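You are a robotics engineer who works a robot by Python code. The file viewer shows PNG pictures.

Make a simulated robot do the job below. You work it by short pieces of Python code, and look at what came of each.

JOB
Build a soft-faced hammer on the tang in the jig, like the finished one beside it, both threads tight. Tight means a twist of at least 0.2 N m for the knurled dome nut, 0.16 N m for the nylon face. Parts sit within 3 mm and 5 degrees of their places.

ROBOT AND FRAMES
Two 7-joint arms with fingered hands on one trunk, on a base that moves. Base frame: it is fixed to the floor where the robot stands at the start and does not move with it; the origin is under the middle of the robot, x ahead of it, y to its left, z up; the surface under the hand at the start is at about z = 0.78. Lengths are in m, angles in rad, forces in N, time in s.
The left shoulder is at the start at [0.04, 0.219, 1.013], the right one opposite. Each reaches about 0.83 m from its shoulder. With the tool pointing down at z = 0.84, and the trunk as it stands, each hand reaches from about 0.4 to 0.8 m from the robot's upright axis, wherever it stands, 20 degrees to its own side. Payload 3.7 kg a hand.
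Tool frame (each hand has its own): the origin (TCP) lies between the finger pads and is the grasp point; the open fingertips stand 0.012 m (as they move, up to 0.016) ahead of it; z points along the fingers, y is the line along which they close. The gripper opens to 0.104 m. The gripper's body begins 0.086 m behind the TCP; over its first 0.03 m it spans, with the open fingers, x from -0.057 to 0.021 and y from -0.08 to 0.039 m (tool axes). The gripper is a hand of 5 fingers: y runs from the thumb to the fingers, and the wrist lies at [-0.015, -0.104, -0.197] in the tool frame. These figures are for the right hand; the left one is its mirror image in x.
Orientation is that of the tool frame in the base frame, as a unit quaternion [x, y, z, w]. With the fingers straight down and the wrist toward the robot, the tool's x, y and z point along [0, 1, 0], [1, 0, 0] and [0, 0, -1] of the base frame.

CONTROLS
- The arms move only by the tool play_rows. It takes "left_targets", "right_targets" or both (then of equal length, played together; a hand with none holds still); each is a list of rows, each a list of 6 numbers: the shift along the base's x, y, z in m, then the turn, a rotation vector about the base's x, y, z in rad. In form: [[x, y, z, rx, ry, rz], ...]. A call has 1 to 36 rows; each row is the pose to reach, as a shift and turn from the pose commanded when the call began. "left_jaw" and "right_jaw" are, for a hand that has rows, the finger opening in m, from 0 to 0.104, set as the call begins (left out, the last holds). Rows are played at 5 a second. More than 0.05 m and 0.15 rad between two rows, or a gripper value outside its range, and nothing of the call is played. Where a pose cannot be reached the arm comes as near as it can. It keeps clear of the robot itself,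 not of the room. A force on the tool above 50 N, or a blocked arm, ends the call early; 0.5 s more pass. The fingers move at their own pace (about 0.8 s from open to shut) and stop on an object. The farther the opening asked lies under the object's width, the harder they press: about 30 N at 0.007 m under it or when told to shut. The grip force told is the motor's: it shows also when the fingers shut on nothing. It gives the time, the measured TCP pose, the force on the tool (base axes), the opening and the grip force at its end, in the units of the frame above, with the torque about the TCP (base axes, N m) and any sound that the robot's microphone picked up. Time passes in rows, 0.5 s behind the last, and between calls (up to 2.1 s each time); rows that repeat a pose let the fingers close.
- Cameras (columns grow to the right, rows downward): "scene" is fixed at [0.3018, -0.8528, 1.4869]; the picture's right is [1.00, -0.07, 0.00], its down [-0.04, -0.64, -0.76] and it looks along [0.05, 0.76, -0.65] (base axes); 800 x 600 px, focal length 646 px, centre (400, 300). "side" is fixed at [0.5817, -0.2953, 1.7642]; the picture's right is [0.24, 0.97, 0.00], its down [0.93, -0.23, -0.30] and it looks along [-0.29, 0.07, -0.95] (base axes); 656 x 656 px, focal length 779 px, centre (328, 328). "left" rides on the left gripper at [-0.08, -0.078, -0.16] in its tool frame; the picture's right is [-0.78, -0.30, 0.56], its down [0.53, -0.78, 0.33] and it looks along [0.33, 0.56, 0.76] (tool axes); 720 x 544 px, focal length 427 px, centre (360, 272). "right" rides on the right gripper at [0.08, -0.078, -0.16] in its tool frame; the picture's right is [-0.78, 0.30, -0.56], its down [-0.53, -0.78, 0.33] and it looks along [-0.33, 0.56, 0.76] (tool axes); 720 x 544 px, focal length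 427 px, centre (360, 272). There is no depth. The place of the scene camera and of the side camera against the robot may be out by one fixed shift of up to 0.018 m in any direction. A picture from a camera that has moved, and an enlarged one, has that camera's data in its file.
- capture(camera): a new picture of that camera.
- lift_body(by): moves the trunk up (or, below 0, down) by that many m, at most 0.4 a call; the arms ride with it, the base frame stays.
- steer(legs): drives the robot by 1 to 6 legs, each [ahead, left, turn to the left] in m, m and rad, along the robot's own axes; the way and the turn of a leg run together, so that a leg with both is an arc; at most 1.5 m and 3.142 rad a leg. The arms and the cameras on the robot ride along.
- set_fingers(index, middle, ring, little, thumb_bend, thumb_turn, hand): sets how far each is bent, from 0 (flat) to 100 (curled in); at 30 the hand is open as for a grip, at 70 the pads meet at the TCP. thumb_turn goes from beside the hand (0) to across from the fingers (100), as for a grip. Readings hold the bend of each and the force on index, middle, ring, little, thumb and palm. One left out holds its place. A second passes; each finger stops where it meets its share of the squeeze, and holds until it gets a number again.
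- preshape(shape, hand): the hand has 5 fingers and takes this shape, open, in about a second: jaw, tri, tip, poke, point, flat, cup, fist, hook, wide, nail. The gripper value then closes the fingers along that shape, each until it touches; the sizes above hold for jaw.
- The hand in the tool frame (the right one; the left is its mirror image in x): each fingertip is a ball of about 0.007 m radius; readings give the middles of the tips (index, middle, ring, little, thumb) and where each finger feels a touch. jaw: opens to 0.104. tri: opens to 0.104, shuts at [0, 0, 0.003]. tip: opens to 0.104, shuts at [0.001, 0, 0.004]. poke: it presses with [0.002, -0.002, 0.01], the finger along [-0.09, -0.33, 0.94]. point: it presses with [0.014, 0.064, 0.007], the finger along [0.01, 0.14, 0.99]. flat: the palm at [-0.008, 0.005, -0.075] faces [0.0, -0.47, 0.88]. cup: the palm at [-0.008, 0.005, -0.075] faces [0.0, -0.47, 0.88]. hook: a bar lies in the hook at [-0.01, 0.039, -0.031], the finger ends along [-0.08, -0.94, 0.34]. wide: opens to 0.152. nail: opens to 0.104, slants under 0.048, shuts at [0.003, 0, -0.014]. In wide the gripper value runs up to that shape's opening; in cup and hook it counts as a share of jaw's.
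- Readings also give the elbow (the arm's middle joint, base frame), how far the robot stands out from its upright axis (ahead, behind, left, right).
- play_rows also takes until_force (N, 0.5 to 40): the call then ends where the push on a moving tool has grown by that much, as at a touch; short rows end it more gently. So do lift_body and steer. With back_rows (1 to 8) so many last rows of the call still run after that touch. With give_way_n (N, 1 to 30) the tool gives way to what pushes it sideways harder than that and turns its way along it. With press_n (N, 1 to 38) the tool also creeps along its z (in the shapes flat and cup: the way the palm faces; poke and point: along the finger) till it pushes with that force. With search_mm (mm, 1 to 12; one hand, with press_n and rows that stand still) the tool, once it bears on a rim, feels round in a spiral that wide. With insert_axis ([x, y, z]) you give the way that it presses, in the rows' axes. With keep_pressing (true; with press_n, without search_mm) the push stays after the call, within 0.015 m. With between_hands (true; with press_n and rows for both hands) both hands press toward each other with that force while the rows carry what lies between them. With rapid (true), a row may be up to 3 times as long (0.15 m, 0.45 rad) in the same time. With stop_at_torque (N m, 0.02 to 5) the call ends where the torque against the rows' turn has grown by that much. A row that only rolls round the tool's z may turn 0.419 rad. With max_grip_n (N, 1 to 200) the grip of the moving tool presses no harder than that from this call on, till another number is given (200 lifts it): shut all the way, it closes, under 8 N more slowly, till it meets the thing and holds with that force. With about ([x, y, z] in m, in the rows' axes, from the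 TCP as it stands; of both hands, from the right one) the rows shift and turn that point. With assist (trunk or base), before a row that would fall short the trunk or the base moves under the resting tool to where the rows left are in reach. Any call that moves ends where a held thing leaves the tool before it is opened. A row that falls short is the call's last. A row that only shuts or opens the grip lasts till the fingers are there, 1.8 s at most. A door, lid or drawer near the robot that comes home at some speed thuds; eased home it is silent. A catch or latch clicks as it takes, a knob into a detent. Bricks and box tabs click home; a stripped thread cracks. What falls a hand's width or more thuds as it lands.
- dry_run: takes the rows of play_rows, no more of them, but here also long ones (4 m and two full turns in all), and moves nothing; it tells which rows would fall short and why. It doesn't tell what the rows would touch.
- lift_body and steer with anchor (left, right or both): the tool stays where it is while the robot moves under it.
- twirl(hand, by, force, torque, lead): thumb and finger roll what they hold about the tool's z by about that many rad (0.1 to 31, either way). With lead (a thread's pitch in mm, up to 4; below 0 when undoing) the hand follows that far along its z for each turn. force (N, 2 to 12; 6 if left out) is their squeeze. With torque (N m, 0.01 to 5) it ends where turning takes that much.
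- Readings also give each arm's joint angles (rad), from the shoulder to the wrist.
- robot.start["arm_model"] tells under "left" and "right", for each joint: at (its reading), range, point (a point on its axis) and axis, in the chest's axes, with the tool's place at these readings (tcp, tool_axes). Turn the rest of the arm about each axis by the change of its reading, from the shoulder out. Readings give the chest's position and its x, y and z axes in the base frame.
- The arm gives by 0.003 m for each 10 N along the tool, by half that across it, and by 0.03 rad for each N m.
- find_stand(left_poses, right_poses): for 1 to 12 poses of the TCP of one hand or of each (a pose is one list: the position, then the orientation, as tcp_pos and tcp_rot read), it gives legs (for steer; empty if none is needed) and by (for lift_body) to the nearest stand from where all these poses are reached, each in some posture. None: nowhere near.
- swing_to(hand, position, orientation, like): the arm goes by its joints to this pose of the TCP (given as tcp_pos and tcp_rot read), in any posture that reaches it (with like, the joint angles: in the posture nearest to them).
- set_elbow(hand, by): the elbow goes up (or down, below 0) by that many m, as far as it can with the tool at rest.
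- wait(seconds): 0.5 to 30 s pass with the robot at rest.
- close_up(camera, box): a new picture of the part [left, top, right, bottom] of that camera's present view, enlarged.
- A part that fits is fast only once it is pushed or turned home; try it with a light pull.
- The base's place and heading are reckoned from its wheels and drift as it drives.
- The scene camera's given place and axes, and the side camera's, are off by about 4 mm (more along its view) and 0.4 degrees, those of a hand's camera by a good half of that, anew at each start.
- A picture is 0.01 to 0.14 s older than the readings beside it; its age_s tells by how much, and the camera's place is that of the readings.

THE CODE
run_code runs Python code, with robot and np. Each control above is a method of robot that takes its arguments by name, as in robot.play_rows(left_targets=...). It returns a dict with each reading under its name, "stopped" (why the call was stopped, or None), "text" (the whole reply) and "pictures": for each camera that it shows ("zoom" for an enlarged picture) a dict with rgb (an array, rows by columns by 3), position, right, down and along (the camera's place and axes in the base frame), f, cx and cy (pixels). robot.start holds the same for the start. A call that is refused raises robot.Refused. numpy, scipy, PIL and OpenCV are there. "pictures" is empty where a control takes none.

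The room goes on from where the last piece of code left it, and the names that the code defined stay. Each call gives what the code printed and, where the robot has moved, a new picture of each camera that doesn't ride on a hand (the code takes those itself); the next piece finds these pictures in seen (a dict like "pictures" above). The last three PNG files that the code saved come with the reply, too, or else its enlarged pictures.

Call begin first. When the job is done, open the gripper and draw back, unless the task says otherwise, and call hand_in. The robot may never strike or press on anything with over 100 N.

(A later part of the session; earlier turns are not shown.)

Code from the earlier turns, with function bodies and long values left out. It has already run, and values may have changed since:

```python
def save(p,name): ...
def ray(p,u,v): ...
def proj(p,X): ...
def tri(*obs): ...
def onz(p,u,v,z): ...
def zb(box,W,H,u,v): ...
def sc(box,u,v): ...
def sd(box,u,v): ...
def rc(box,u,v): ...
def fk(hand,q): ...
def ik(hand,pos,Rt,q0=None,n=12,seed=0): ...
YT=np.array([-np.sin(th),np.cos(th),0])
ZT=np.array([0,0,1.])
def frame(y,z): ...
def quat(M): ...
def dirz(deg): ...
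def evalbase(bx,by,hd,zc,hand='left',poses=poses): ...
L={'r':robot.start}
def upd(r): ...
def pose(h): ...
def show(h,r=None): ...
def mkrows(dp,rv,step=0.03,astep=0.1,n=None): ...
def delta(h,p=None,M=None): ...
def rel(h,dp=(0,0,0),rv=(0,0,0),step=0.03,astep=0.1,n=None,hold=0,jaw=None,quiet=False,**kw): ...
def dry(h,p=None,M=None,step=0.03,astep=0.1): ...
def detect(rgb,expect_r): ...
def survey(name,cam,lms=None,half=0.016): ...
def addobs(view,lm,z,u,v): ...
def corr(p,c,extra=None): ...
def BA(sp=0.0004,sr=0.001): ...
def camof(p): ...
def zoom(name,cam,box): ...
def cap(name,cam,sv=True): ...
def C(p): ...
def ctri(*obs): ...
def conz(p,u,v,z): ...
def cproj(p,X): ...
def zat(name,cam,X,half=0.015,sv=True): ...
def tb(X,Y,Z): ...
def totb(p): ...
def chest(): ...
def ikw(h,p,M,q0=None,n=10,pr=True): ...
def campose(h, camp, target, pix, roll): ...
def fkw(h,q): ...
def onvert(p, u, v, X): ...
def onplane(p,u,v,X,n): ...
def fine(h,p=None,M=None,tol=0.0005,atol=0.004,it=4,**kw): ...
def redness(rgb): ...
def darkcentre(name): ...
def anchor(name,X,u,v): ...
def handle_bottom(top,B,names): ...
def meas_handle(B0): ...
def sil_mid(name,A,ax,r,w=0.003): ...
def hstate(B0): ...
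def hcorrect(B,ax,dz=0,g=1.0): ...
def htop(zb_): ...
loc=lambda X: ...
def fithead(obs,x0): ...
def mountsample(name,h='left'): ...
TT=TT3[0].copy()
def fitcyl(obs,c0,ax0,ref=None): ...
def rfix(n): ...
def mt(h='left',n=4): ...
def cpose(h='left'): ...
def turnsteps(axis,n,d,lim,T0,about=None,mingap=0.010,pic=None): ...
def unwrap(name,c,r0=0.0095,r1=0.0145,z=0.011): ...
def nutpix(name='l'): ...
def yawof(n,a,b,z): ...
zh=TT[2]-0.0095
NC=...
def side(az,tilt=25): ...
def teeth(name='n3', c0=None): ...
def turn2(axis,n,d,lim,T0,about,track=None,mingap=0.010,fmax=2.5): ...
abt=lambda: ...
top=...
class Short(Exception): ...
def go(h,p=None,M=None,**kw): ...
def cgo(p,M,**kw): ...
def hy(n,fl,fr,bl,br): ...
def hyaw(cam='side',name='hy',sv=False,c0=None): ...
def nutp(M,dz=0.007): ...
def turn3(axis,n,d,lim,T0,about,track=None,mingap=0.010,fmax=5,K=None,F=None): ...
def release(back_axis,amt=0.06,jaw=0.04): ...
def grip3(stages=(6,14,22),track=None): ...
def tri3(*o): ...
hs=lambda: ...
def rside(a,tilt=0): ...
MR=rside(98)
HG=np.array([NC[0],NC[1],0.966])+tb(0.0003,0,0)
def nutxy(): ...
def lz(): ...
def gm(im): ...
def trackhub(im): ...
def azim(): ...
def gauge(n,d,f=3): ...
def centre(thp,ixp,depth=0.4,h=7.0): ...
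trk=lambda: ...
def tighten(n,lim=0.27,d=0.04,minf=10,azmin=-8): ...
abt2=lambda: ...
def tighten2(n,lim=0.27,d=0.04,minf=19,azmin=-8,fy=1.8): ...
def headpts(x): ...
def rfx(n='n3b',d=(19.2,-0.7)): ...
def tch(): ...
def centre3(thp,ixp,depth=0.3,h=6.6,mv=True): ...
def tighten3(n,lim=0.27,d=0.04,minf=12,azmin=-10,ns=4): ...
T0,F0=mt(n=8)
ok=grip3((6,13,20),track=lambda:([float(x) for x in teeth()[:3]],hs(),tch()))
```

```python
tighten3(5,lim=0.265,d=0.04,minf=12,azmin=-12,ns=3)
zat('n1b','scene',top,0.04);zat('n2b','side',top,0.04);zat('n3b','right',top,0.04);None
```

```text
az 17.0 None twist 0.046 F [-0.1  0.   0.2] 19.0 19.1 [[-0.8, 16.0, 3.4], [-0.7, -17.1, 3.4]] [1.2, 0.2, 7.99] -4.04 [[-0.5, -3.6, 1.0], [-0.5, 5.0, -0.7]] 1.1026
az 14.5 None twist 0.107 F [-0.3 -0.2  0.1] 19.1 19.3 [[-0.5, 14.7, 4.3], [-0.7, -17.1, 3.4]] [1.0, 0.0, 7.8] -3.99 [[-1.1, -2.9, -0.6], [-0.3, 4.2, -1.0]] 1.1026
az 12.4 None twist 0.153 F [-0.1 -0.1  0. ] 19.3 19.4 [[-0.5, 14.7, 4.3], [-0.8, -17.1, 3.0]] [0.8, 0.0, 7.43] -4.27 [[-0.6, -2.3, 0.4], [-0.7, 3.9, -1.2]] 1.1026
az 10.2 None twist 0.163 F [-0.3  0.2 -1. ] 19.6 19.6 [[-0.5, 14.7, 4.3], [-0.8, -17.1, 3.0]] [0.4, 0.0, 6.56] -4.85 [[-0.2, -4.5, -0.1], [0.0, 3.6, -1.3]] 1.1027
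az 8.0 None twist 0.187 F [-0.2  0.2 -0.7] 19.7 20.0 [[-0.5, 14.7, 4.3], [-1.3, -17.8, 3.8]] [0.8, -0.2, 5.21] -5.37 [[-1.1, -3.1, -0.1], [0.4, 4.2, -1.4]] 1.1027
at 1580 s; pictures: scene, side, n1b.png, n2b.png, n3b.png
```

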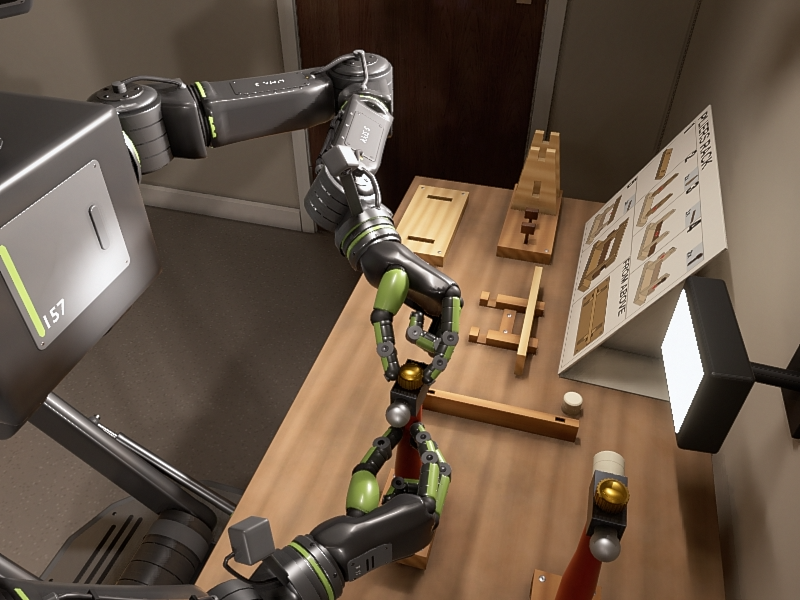

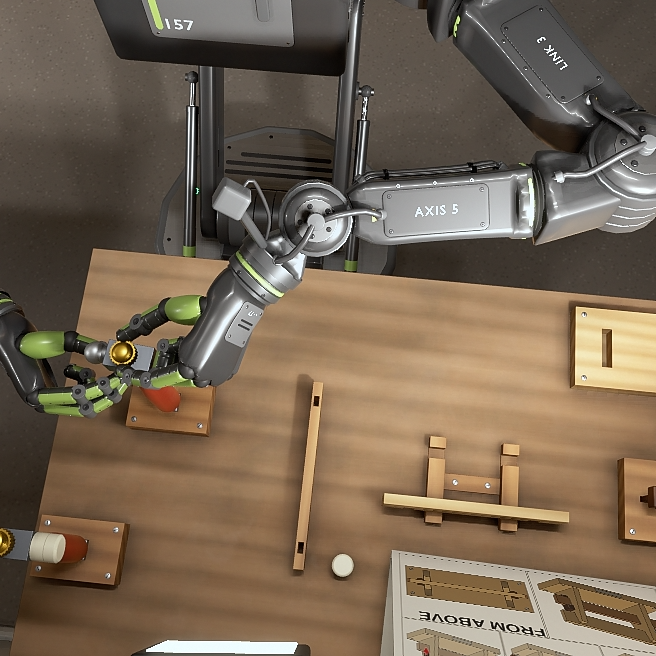

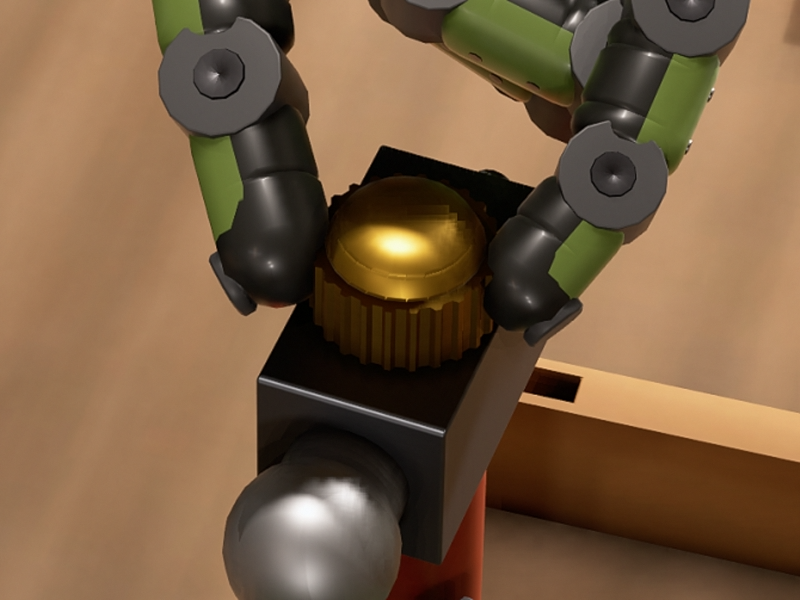

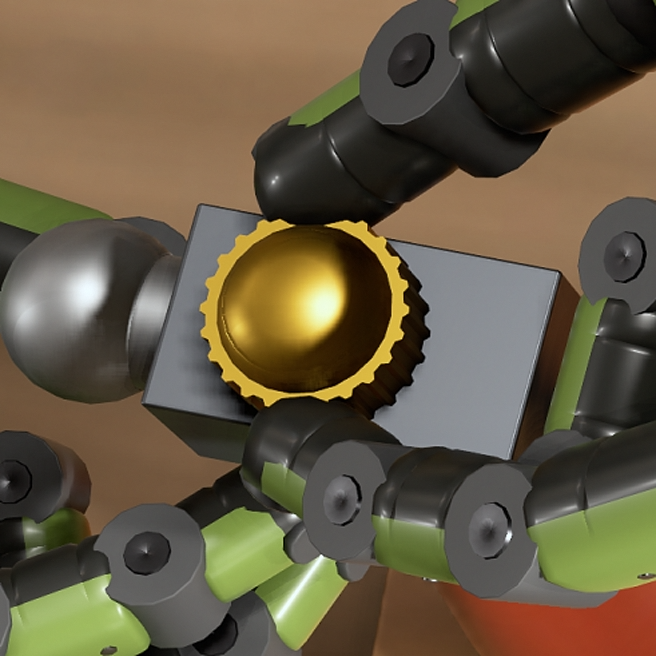

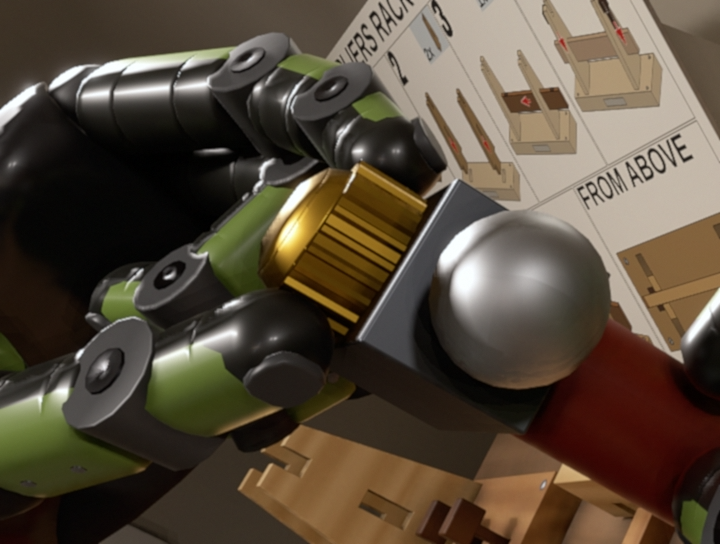

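```python
tighten3(3,lim=0.265,d=0.04,minf=12,azmin=-12,ns=4)
zat('n1b','scene',top,0.04);zat('n2b','side',top,0.04);zat('n3b','right',top,0.04);None
```

```text
az 5.9 None twist 0.206 F [-0.3  0.5  0. ] 20.2 20.3 [[-0.5, 14.7, 4.3], [-1.3, -17.8, 3.8]] [0.6, -0.4, 4.09] -5.63 [[0.1, -3.8, -0.5], [-0.3, 3.6, -1.7]] 1.1027
az 3.9 None twist 0.220 F [-0.2 -0.1  0.1] 20.4 20.1 [[-0.5, 14.7, 4.3], [-1.3, -17.8, 3.8]] [0.2, 0.2, 2.13] -5.67 [[-0.7, -3.4, -1.2], [0.9, 3.8, -1.9]] 1.1027
az 1.4 None twist 0.224 F [-0.2  0.6 -0.1] 20.6 20.4 [[-0.5, 14.7, 4.3], [-1.3, -17.8, 3.8]] [0.2, -0.4, 0.69] -6.21 [[-0.6, -3.3, -0.3], [0.8, 3.8, -2.0]] 1.1052
at 1589 s; pictures: scene, side, n1b.png, n2b.png, n3b.png
```

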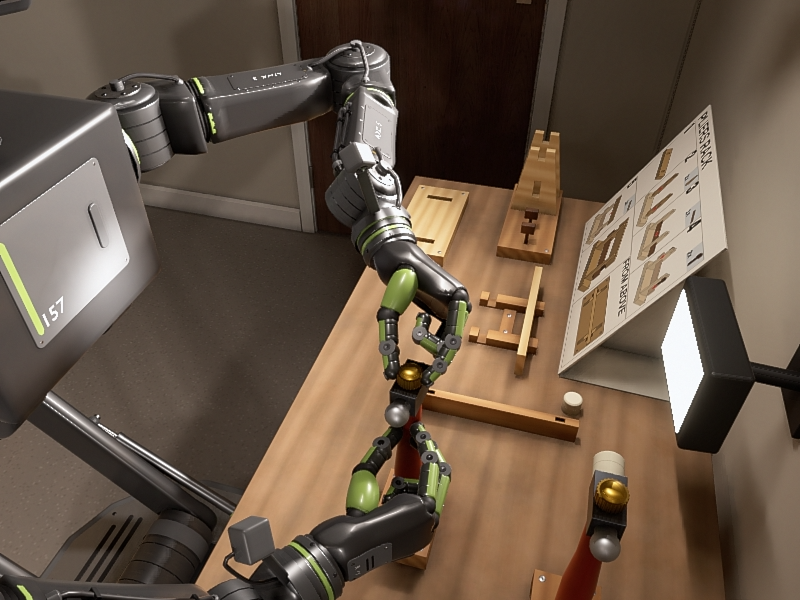

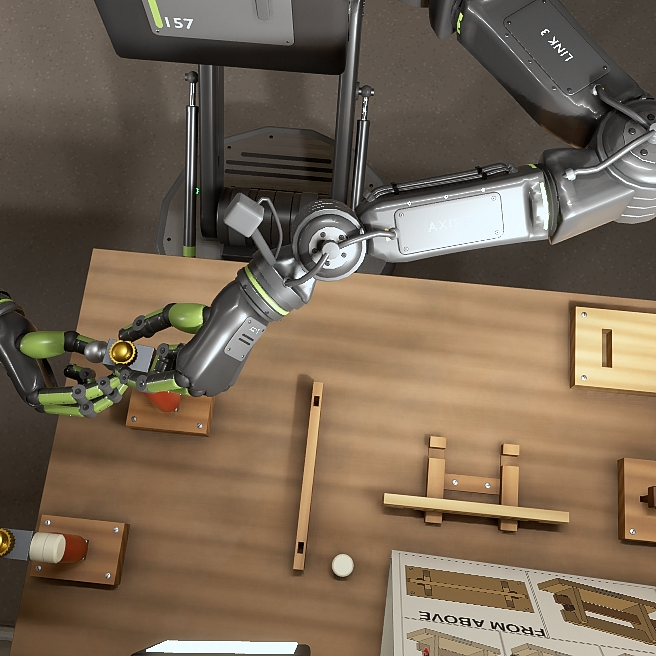

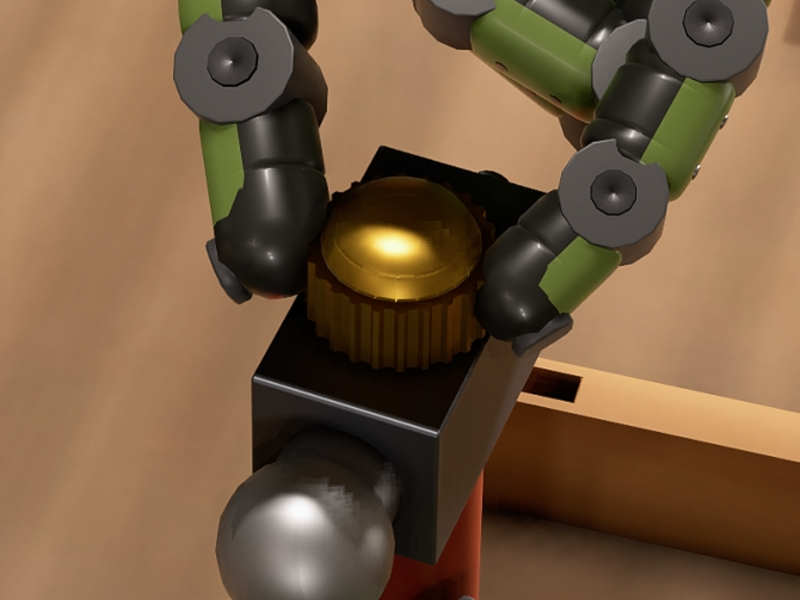

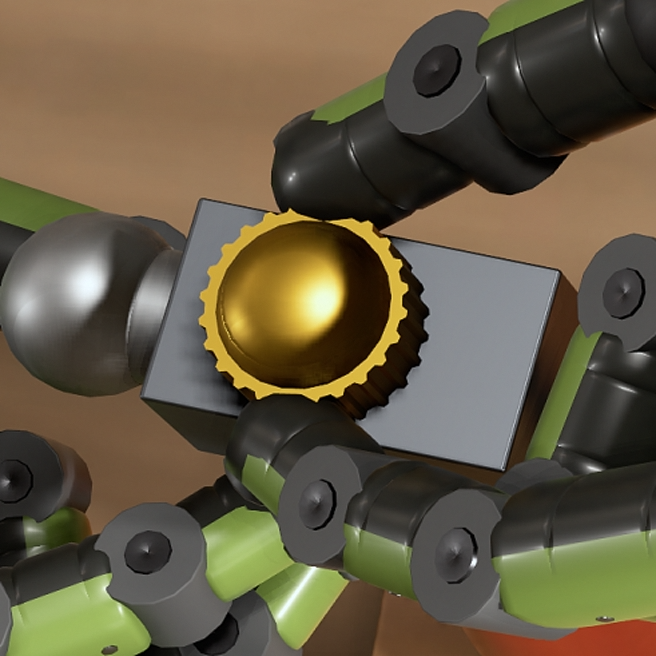

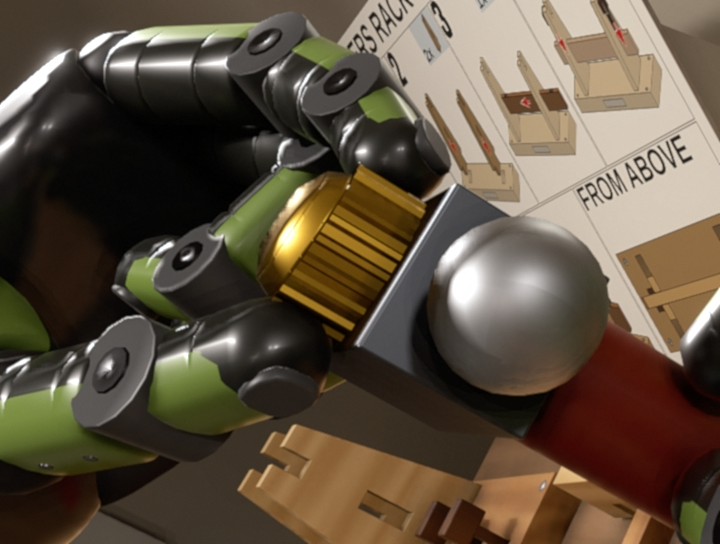

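```python
release(ZT,0.12,jaw=0.037)
print(azim(),teeth(),hs())
pr0,Mr0=pose('right');print(pr0,L['r']['right_joint angles'])
go('right',HG-MR[:,2]*0.085,MR,step=0.015,hold=1)
go('right',HG-MR[:,2]*0.16+tb(-0.05,0,0.03),MR,hold=1)
print(azim(),teeth(),hs())
zat('n1b','scene',top,0.04);zat('n2b','side',top,0.04);zat('base','scene',np.array([TT[0],TT[1],0.811])-YT*0.006,0.016);None
```

```text
left t 1593.8 stop: None | pos [ 0.3419 -0.4327  1.0347] rot [0.658, 0.528, -0.418, 0.336] F [0.2, 0.0, -0.3] Tq [-0.01, 0.01, 0.0] gap 0.0354 grip 0.1 ff [0.0, 0.1, 0.1, 0.2, 0.0, 0.1] q [1.574, 0.742, -1.573, 2.129, 0.545, -0.709, 2.435] elb [0.3061, 0.064, 1.1071]
7.537946225364644 (np.float64(0.2), np.float64(0.0), 1.48, np.float64(0.285)) [0.03, -0.48, -4.36]
[ 0.3372 -0.4572  0.9693] [-1.178, 2.496, 0.44, 1.84, 1.578, 0.92, 1.658]
right t 1595.3 stop: None | pos [ 0.3247 -0.5186  0.9659] rot [0.55, 0.446, 0.548, -0.445] F [0.2, 0.6, 0.7] Tq [-0.03, 0.04, -0.01] gap 0.0076 grip 0.0 ff [0.0, 0.0, 0.0, 0.1, 0.0, 0.0] q [-1.148, 2.403, 0.353, 1.742, 1.372, 0.984, 1.848] elb [0.0041, -0.7265, 1.1825]
right t 1596.6 stop: None | pos [ 0.2623 -0.5749  0.9964] rot [0.55, 0.443, 0.549, -0.447] F [0.3, 0.3, -0.1] Tq [0.01, 0.0, 0.01] gap 0.0076 grip 0.1 ff [0.0, 0.0, 0.0, 0.0, 0.1, 0.0] q [-0.899, 2.215, 0.127, 1.822, 1.155, 1.033, 1.993] elb [-0.0696, -0.7434, 1.2087]
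7.412115787216761 (np.float64(0.2), np.float64(0.0), 1.48, np.float64(0.285)) [0.21, -0.44, -5.15]
at 1597 s; pictures: scene, side, n1b.png, n2b.png, base.png
```

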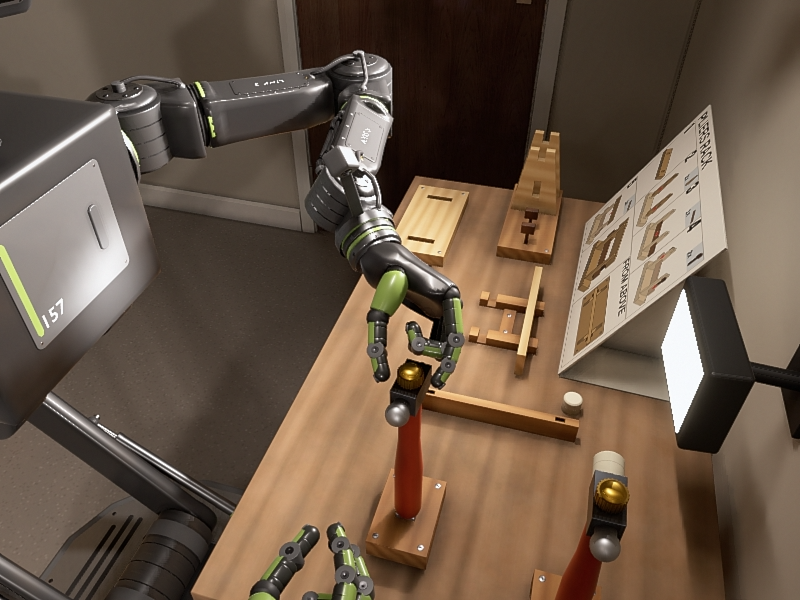

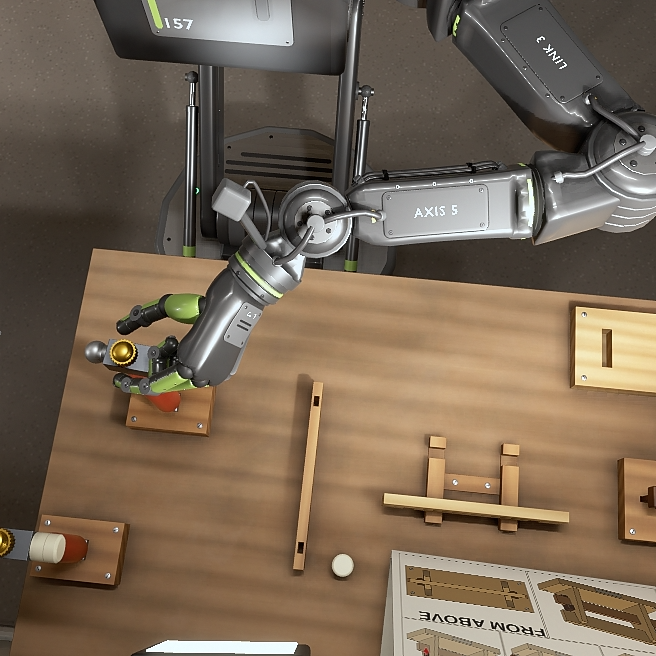

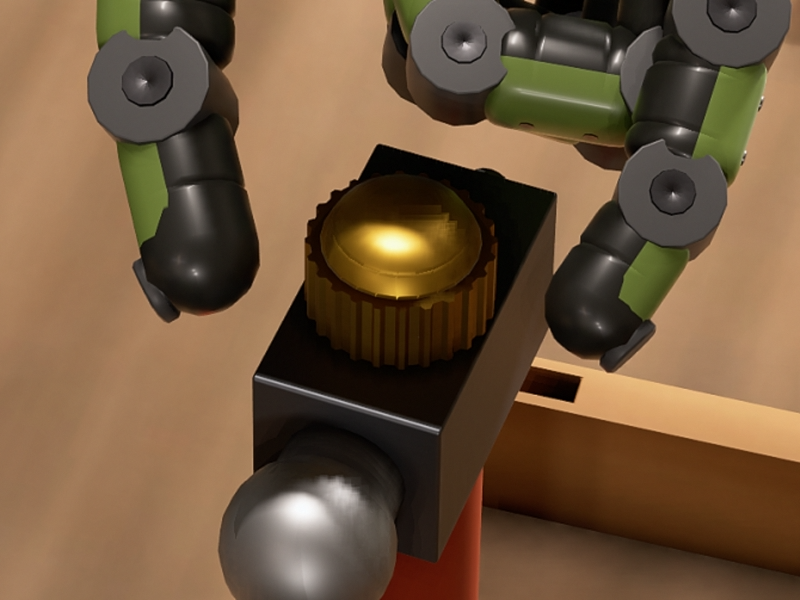

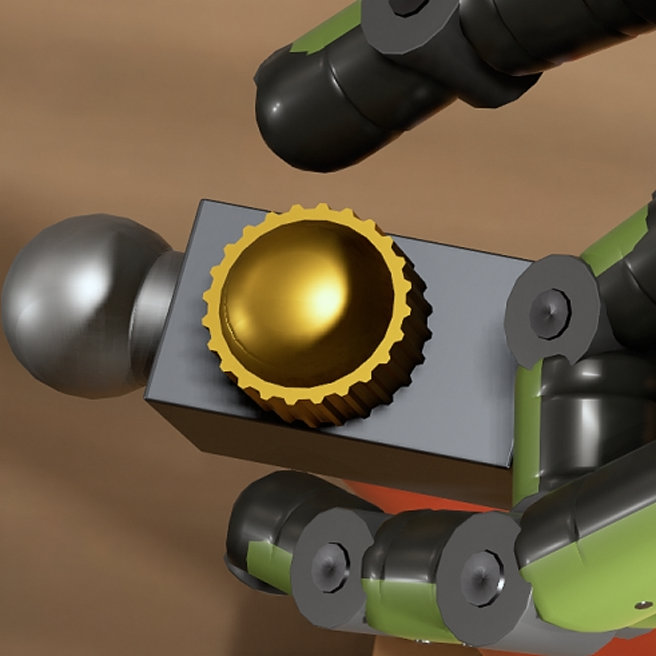

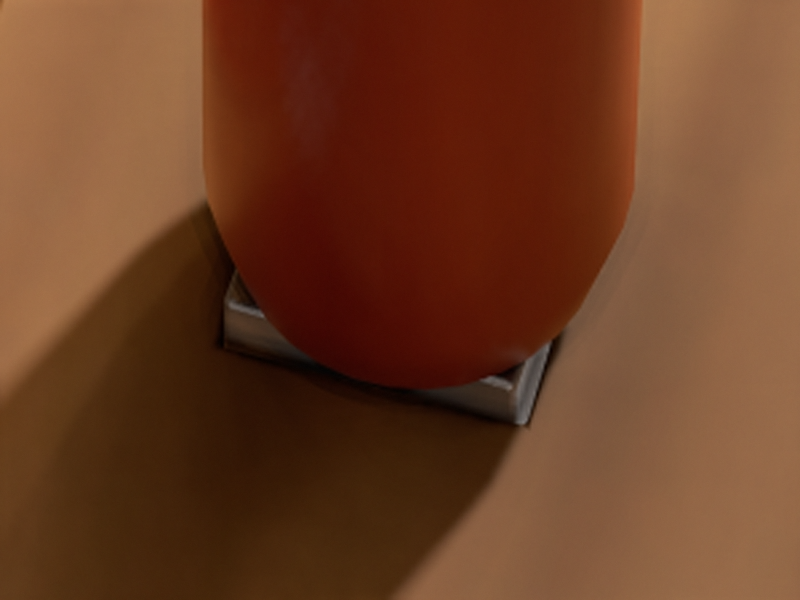

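```python
rel('left',tb(0,0,0.04),step=0.006,until_force=2,hold=1)
M=side(-5,60);HC=np.array([TT[0],TT[1],1.015]);print(totb(NC),NC,zh,totb(HC))
go('left',HC+tb(0,0.003,0.075),side(0,60),astep=0.06,hold=1)
upd(robot.preshape(shape='tri',hand='left'));rel('left',hold=4,n=1,jaw=0.052,max_grip_n=6)
for i in range(3): print(hyaw('scene')[0],hyaw('side')[0])
print(teeth(),np.round(np.array(L['r']['left_fingertips'])*1000,1))
```

```text
left t 1599.1 stop: None | pos [ 0.3436 -0.4338  1.0739] rot [0.659, 0.528, -0.418, 0.335] F [-0.9, 0.1, 0.0] Tq [-0.01, 0.0, 0.01] gap 0.0354 grip 0.2 ff [0.0, 0.0, 0.0, 0.0, 0.1, 0.0] q [1.676, 0.742, -1.564, 2.122, 0.681, -0.717, 2.395] elb [0.303, 0.0652, 1.1348]
[ 0.4699 -0.2922  1.0282] [ 0.3416 -0.4353  1.0282] 1.028225841492974 [ 0.4704 -0.2927  1.015 ]
left t 1601.7 stop: None | pos [ 0.3442 -0.433   1.0914] rot [0.79, 0.555, -0.212, 0.151] F [-0.3, -0.2, 0.4] Tq [0.01, 0.02, 0.0] gap 0.0354 grip 0.2 ff [0.1, 0.1, 0.0, 0.1, 0.0, 0.1] q [2.077, 0.511, -1.698, 1.861, 1.412, -0.997, 1.681] elb [0.2893, 0.003, 1.2486]
left t 1604.5 stop: None | pos [ 0.3443 -0.4325  1.091 ] rot [0.79, 0.555, -0.212, 0.151] F [0.5, -0.1, -0.3] Tq [0.02, 0.04, 0.01] gap 0.0513 grip 0.1 ff [0.1, 0.1, 0.0, 0.1, 0.1, 0.0] q [2.077, 0.513, -1.698, 1.861, 1.41, -0.995, 1.682] elb [0.2893, 0.003, 1.2486]
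[0.19, -0.48, -4.99] [-6.23, -0.75, -15.49]
[0.19, -0.48, -4.99] [-6.23, -0.75, -15.49]
[0.19, -0.48, -4.99] [-6.23, -0.75, -15.49]
(np.float64(0.8), np.float64(-1.0), 5.86, np.float64(0.018)) [[ -7.7  33.    4.2]
 [  9.2  32.    3.9]
 [ 24.9  -6.7 -55.4]
 [ 36.8  -8.  -61.1]
 [  0.2 -34.    2.1]]
at 1605 s; pictures: scene, side, 4153_zoom.png, 4155_zoom.png, 4157_zoom.png
```

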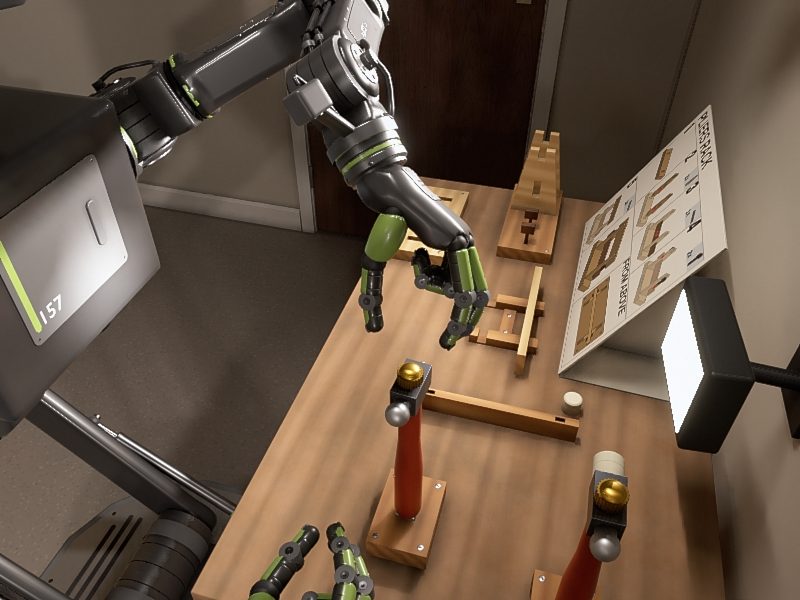

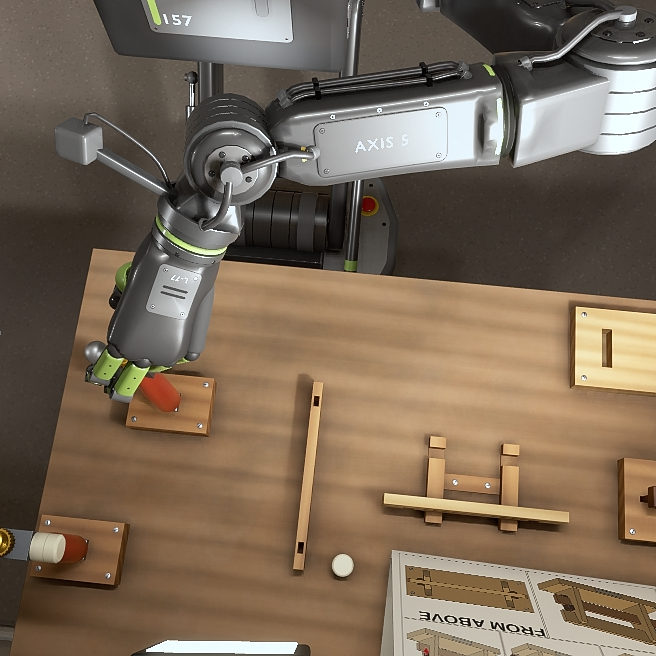

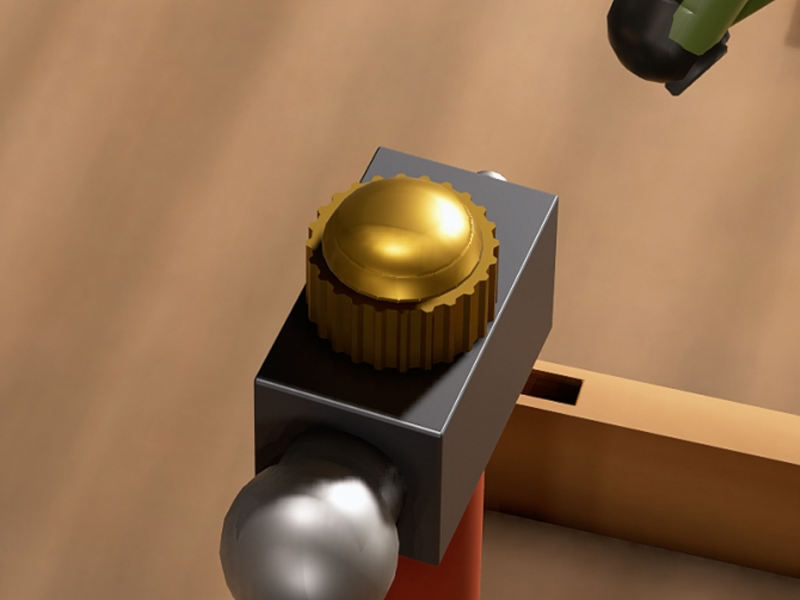

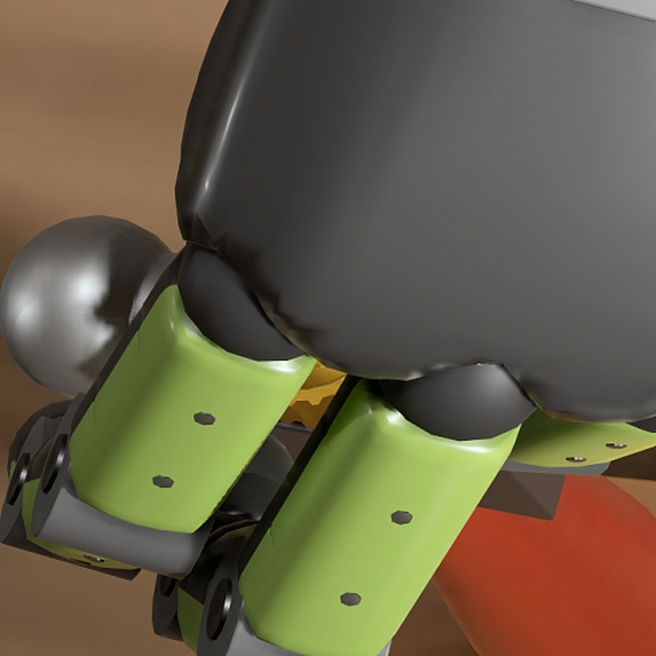

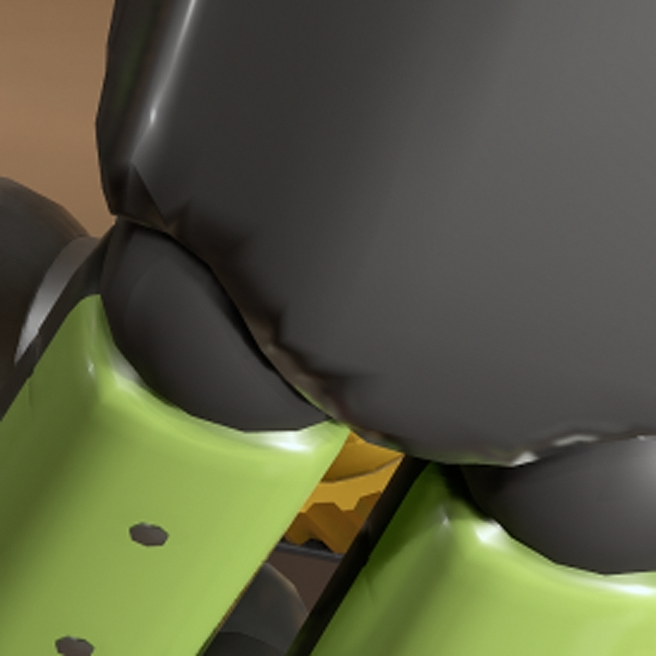

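```python
M=side(-4,60);pg=HC+tb(0.0003,0.001,0.0025)-M@[0,-0.0005,0.0035]
go('left',pg+[0,0,0.035],M,hold=1)
go('left',pg,M,step=0.005,until_force=2,hold=1)
print(hs())
zat('n1b','scene',HC,0.045);zat('n2b','side',HC,0.045);cap('lc','left');None
```

```text
left t 1605.5 stop: None | pos [ 0.343  -0.4321  1.0553] rot [0.811, 0.524, -0.217, 0.14] F [-0.2, -0.3, -0.5] Tq [0.0, 0.0, -0.01] gap 0.0513 grip 0.1 ff [0.1, 0.0, 0.0, 0.1, 0.1, 0.1] q [2.019, 0.531, -1.737, 1.883, 1.375, -0.913, 1.623] elb [0.2987, 0.0071, 1.2286]
left t 1607.3 stop: None | pos [ 0.3436 -0.4336  1.0209] rot [0.811, 0.524, -0.217, 0.14] F [-0.2, 0.3, -0.1] Tq [0.01, 0.04, 0.0] gap 0.0513 grip 0.1 ff [0.0, 0.0, 0.0, 0.1, 0.1, 0.0] q [1.967, 0.524, -1.787, 1.913, 1.264, -0.866, 1.696] elb [0.3004, 0.0054, 1.214]
[0.06, -0.53, -4.56]
at 1607 s; pictures: scene, side, n1b.png, n2b.png, lc.png
```

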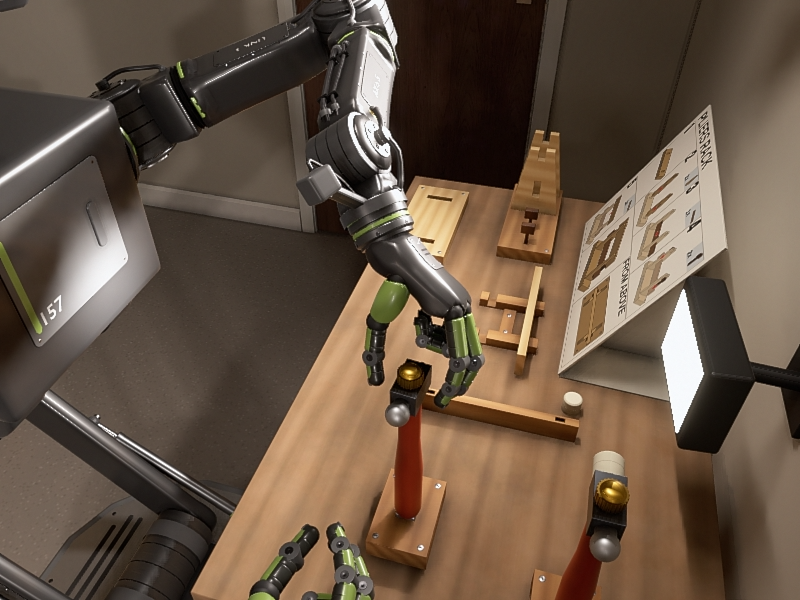

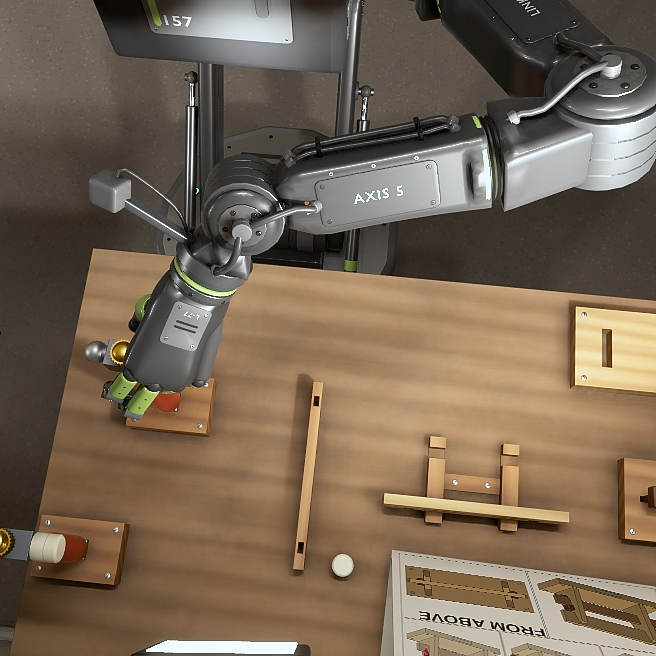

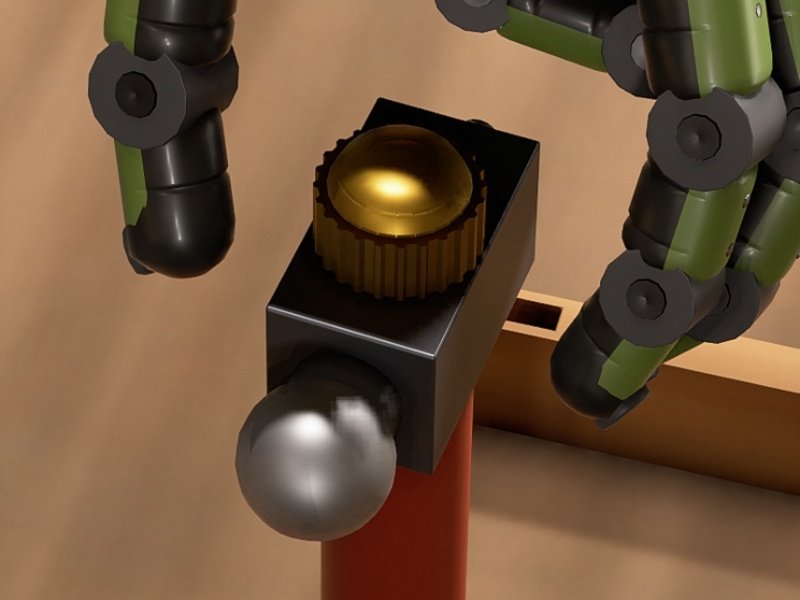

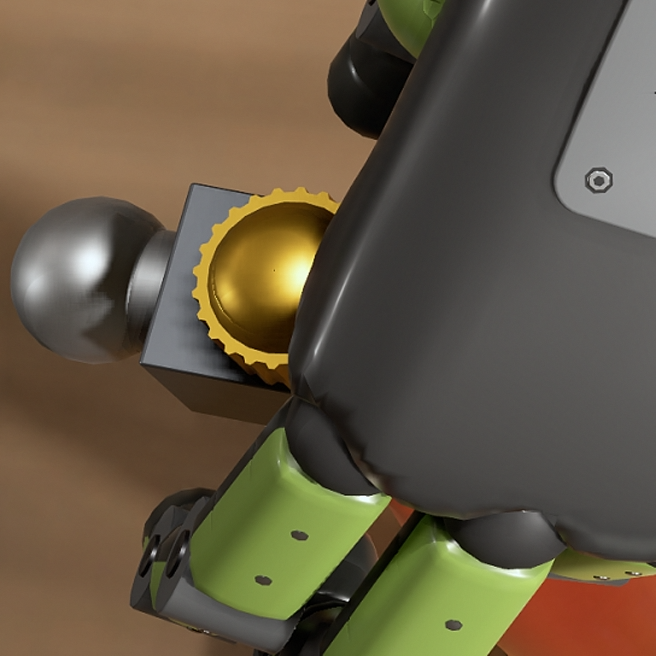

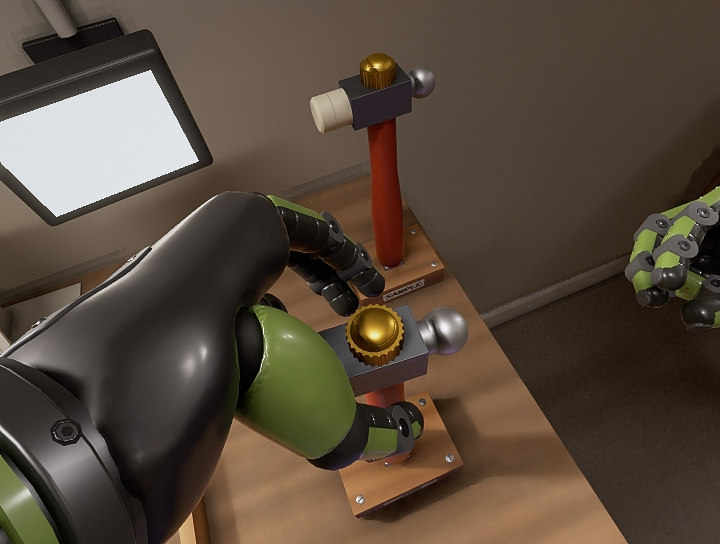

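```python
T0,F0=mt(n=4);T0=T0*0.5
rel('left',hold=4,n=1,jaw=0.036,max_grip_n=5,quiet=True)
for g in (5,12,20):
    r=rel('left',hold=9,n=1,jaw=0.0,max_grip_n=g,quiet=True);Tq,F=mt(n=2)
    print(g,r['stopped'],np.round(Tq-T0,3),np.round(totb(F),1),L['r']['left_finger_gap'],L['r']['left_finger forces'],hs())
    if np.linalg.norm(F)>3: break
zat('n1b','scene',HC,0.045);zat('base','scene',np.array([TT[0],TT[1],0.811])-YT*0.006,0.016);cap('lc','left');None
```

```text
5 None [ 0.02  -0.012 -0.021] [-0.   0.2  1.5] 0.0213 [1.4, 3.7, 0.0, 0.1, 4.7, 0.0] [-1.02, -0.43, -4.28]
12 None [-0.015 -0.023  0.004] [0.6 0.2 0.4] 0.0203 [5.0, 7.3, 0.1, 0.0, 11.9, 0.0] [-0.95, -0.67, -4.29]
20 None [-0.04  -0.007  0.034] [ 0.4 -0.1  0.3] 0.0185 [8.7, 12.1, 0.0, 0.0, 20.4, 0.1] [-1.02, -0.6, -4.44]
at 1621 s; pictures: scene, side, n1b.png, base.png, lc.png
```

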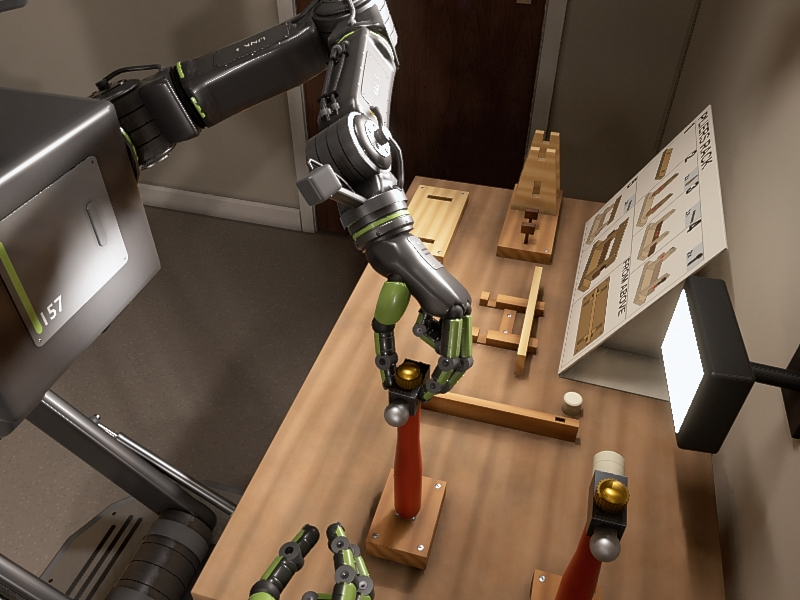

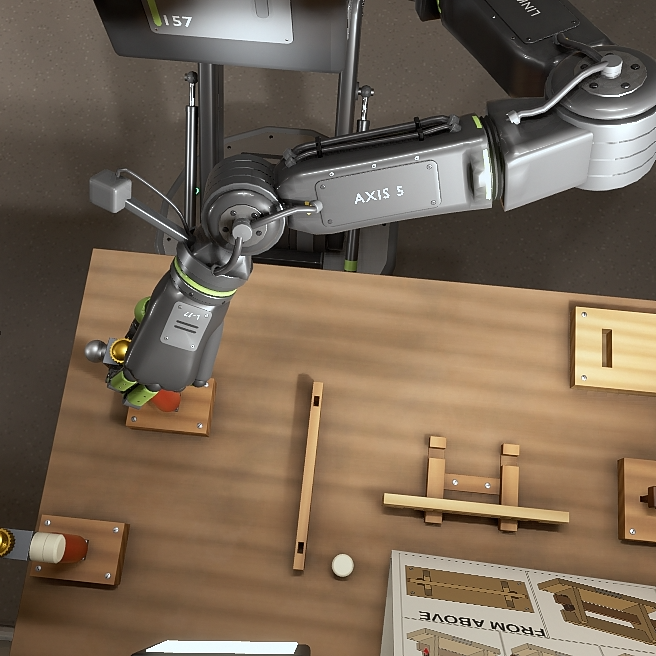

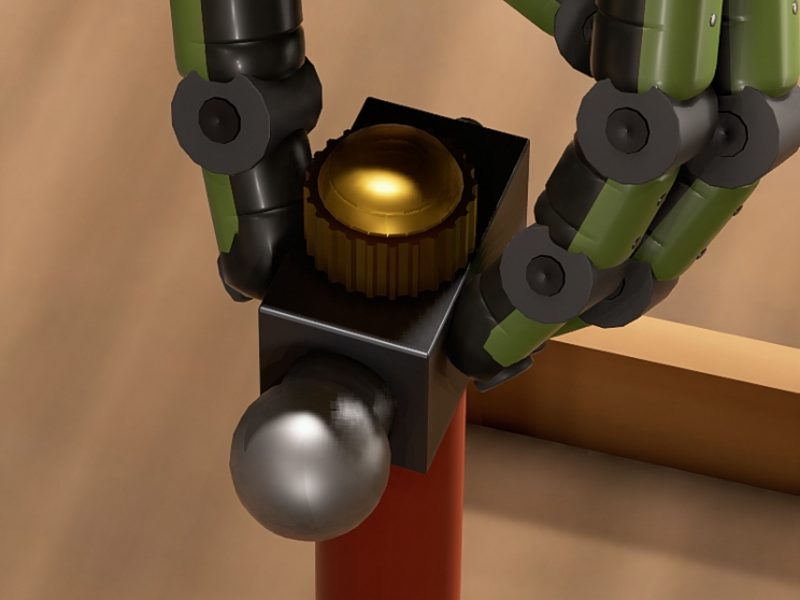

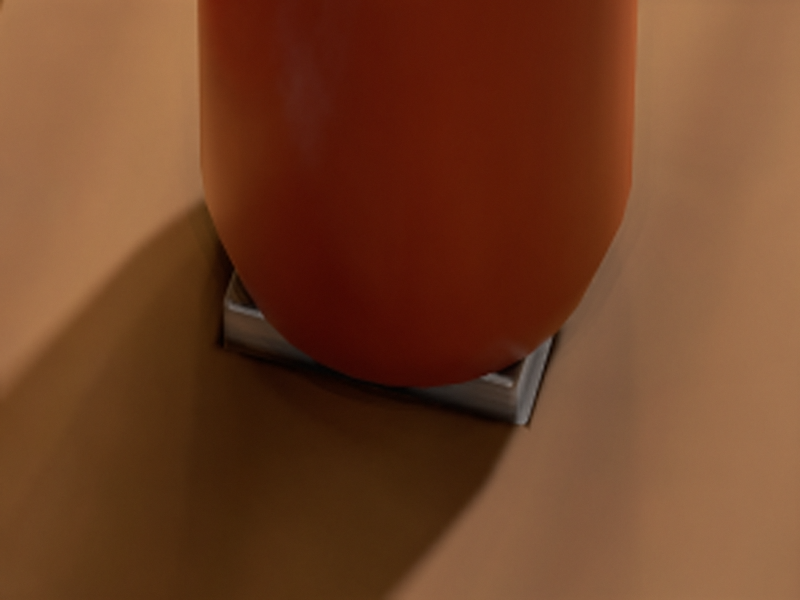

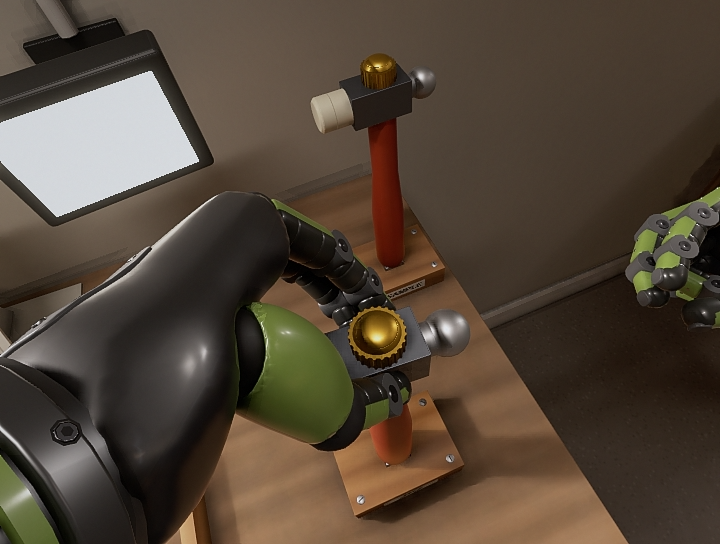

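```python
T0=np.zeros(3)
def hturn(n,d,lim,ymax):
    F=np.array(L['r']['left_mean force'])
    for i in range(n):
        ab=HC+tb(-0.0005,-0.0005,0)-pose('left')[0]
        dp=np.array([0,0,np.clip(F[2]*0.00012,-0.0005,0.0005)])
        r=rel('left',dp,ZT*d,n=2,hold=1,quiet=True,about=list(map(float,ab)));Tq,F=mt(n=3);r2=L['r']
        t=-((Tq-T0)-np.cross(ab,F))[2];y=hs()
        print('az %.1f'%azim(),r['stopped'],'twist %.3f'%t,'F',np.round(totb(F),1),r2['left_finger forces'],y)
        if r['stopped'] or abs(t)>lim or y[2]>ymax or np.linalg.norm(F)>4: print('halt');break
hturn(7,0.04,0.18,4.5)
zat('n1b','scene',HC,0.045);zat('base','scene',np.array([TT[0],TT[1],0.811])-YT*0.006,0.016);cap('lc','left');None
```

```text
az -2.1 None twist 0.027 F [0.2 0.1 0.3] [8.5, 12.3, 0.1, 0.0, 20.6, 0.1] [-0.65, -1.1, -2.12]
az 0.6 None twist 0.087 F [0.3 0.2 2.6] [7.9, 13.5, 0.1, 0.1, 20.8, 0.0] [-0.54, -0.83, -1.2]
az 2.7 None twist 0.138 F [0.6 0.  0.8] [7.4, 14.1, 0.0, 0.0, 20.7, 0.1] [-0.42, -0.45, 0.06]
az 4.7 None twist 0.157 F [0.5 0.5 0.1] [7.3, 14.5, 0.1, 0.1, 20.8, 0.1] [-0.6, -0.85, 0.33]
az 7.0 None twist 0.225 F [0.8 0.6 0.3] [6.7, 14.7, 0.0, 0.0, 21.1, 0.0] [-0.89, -1.79, 0.34]
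halt
at 1633 s; pictures: scene, side, n1b.png, base.png, lc.png
```

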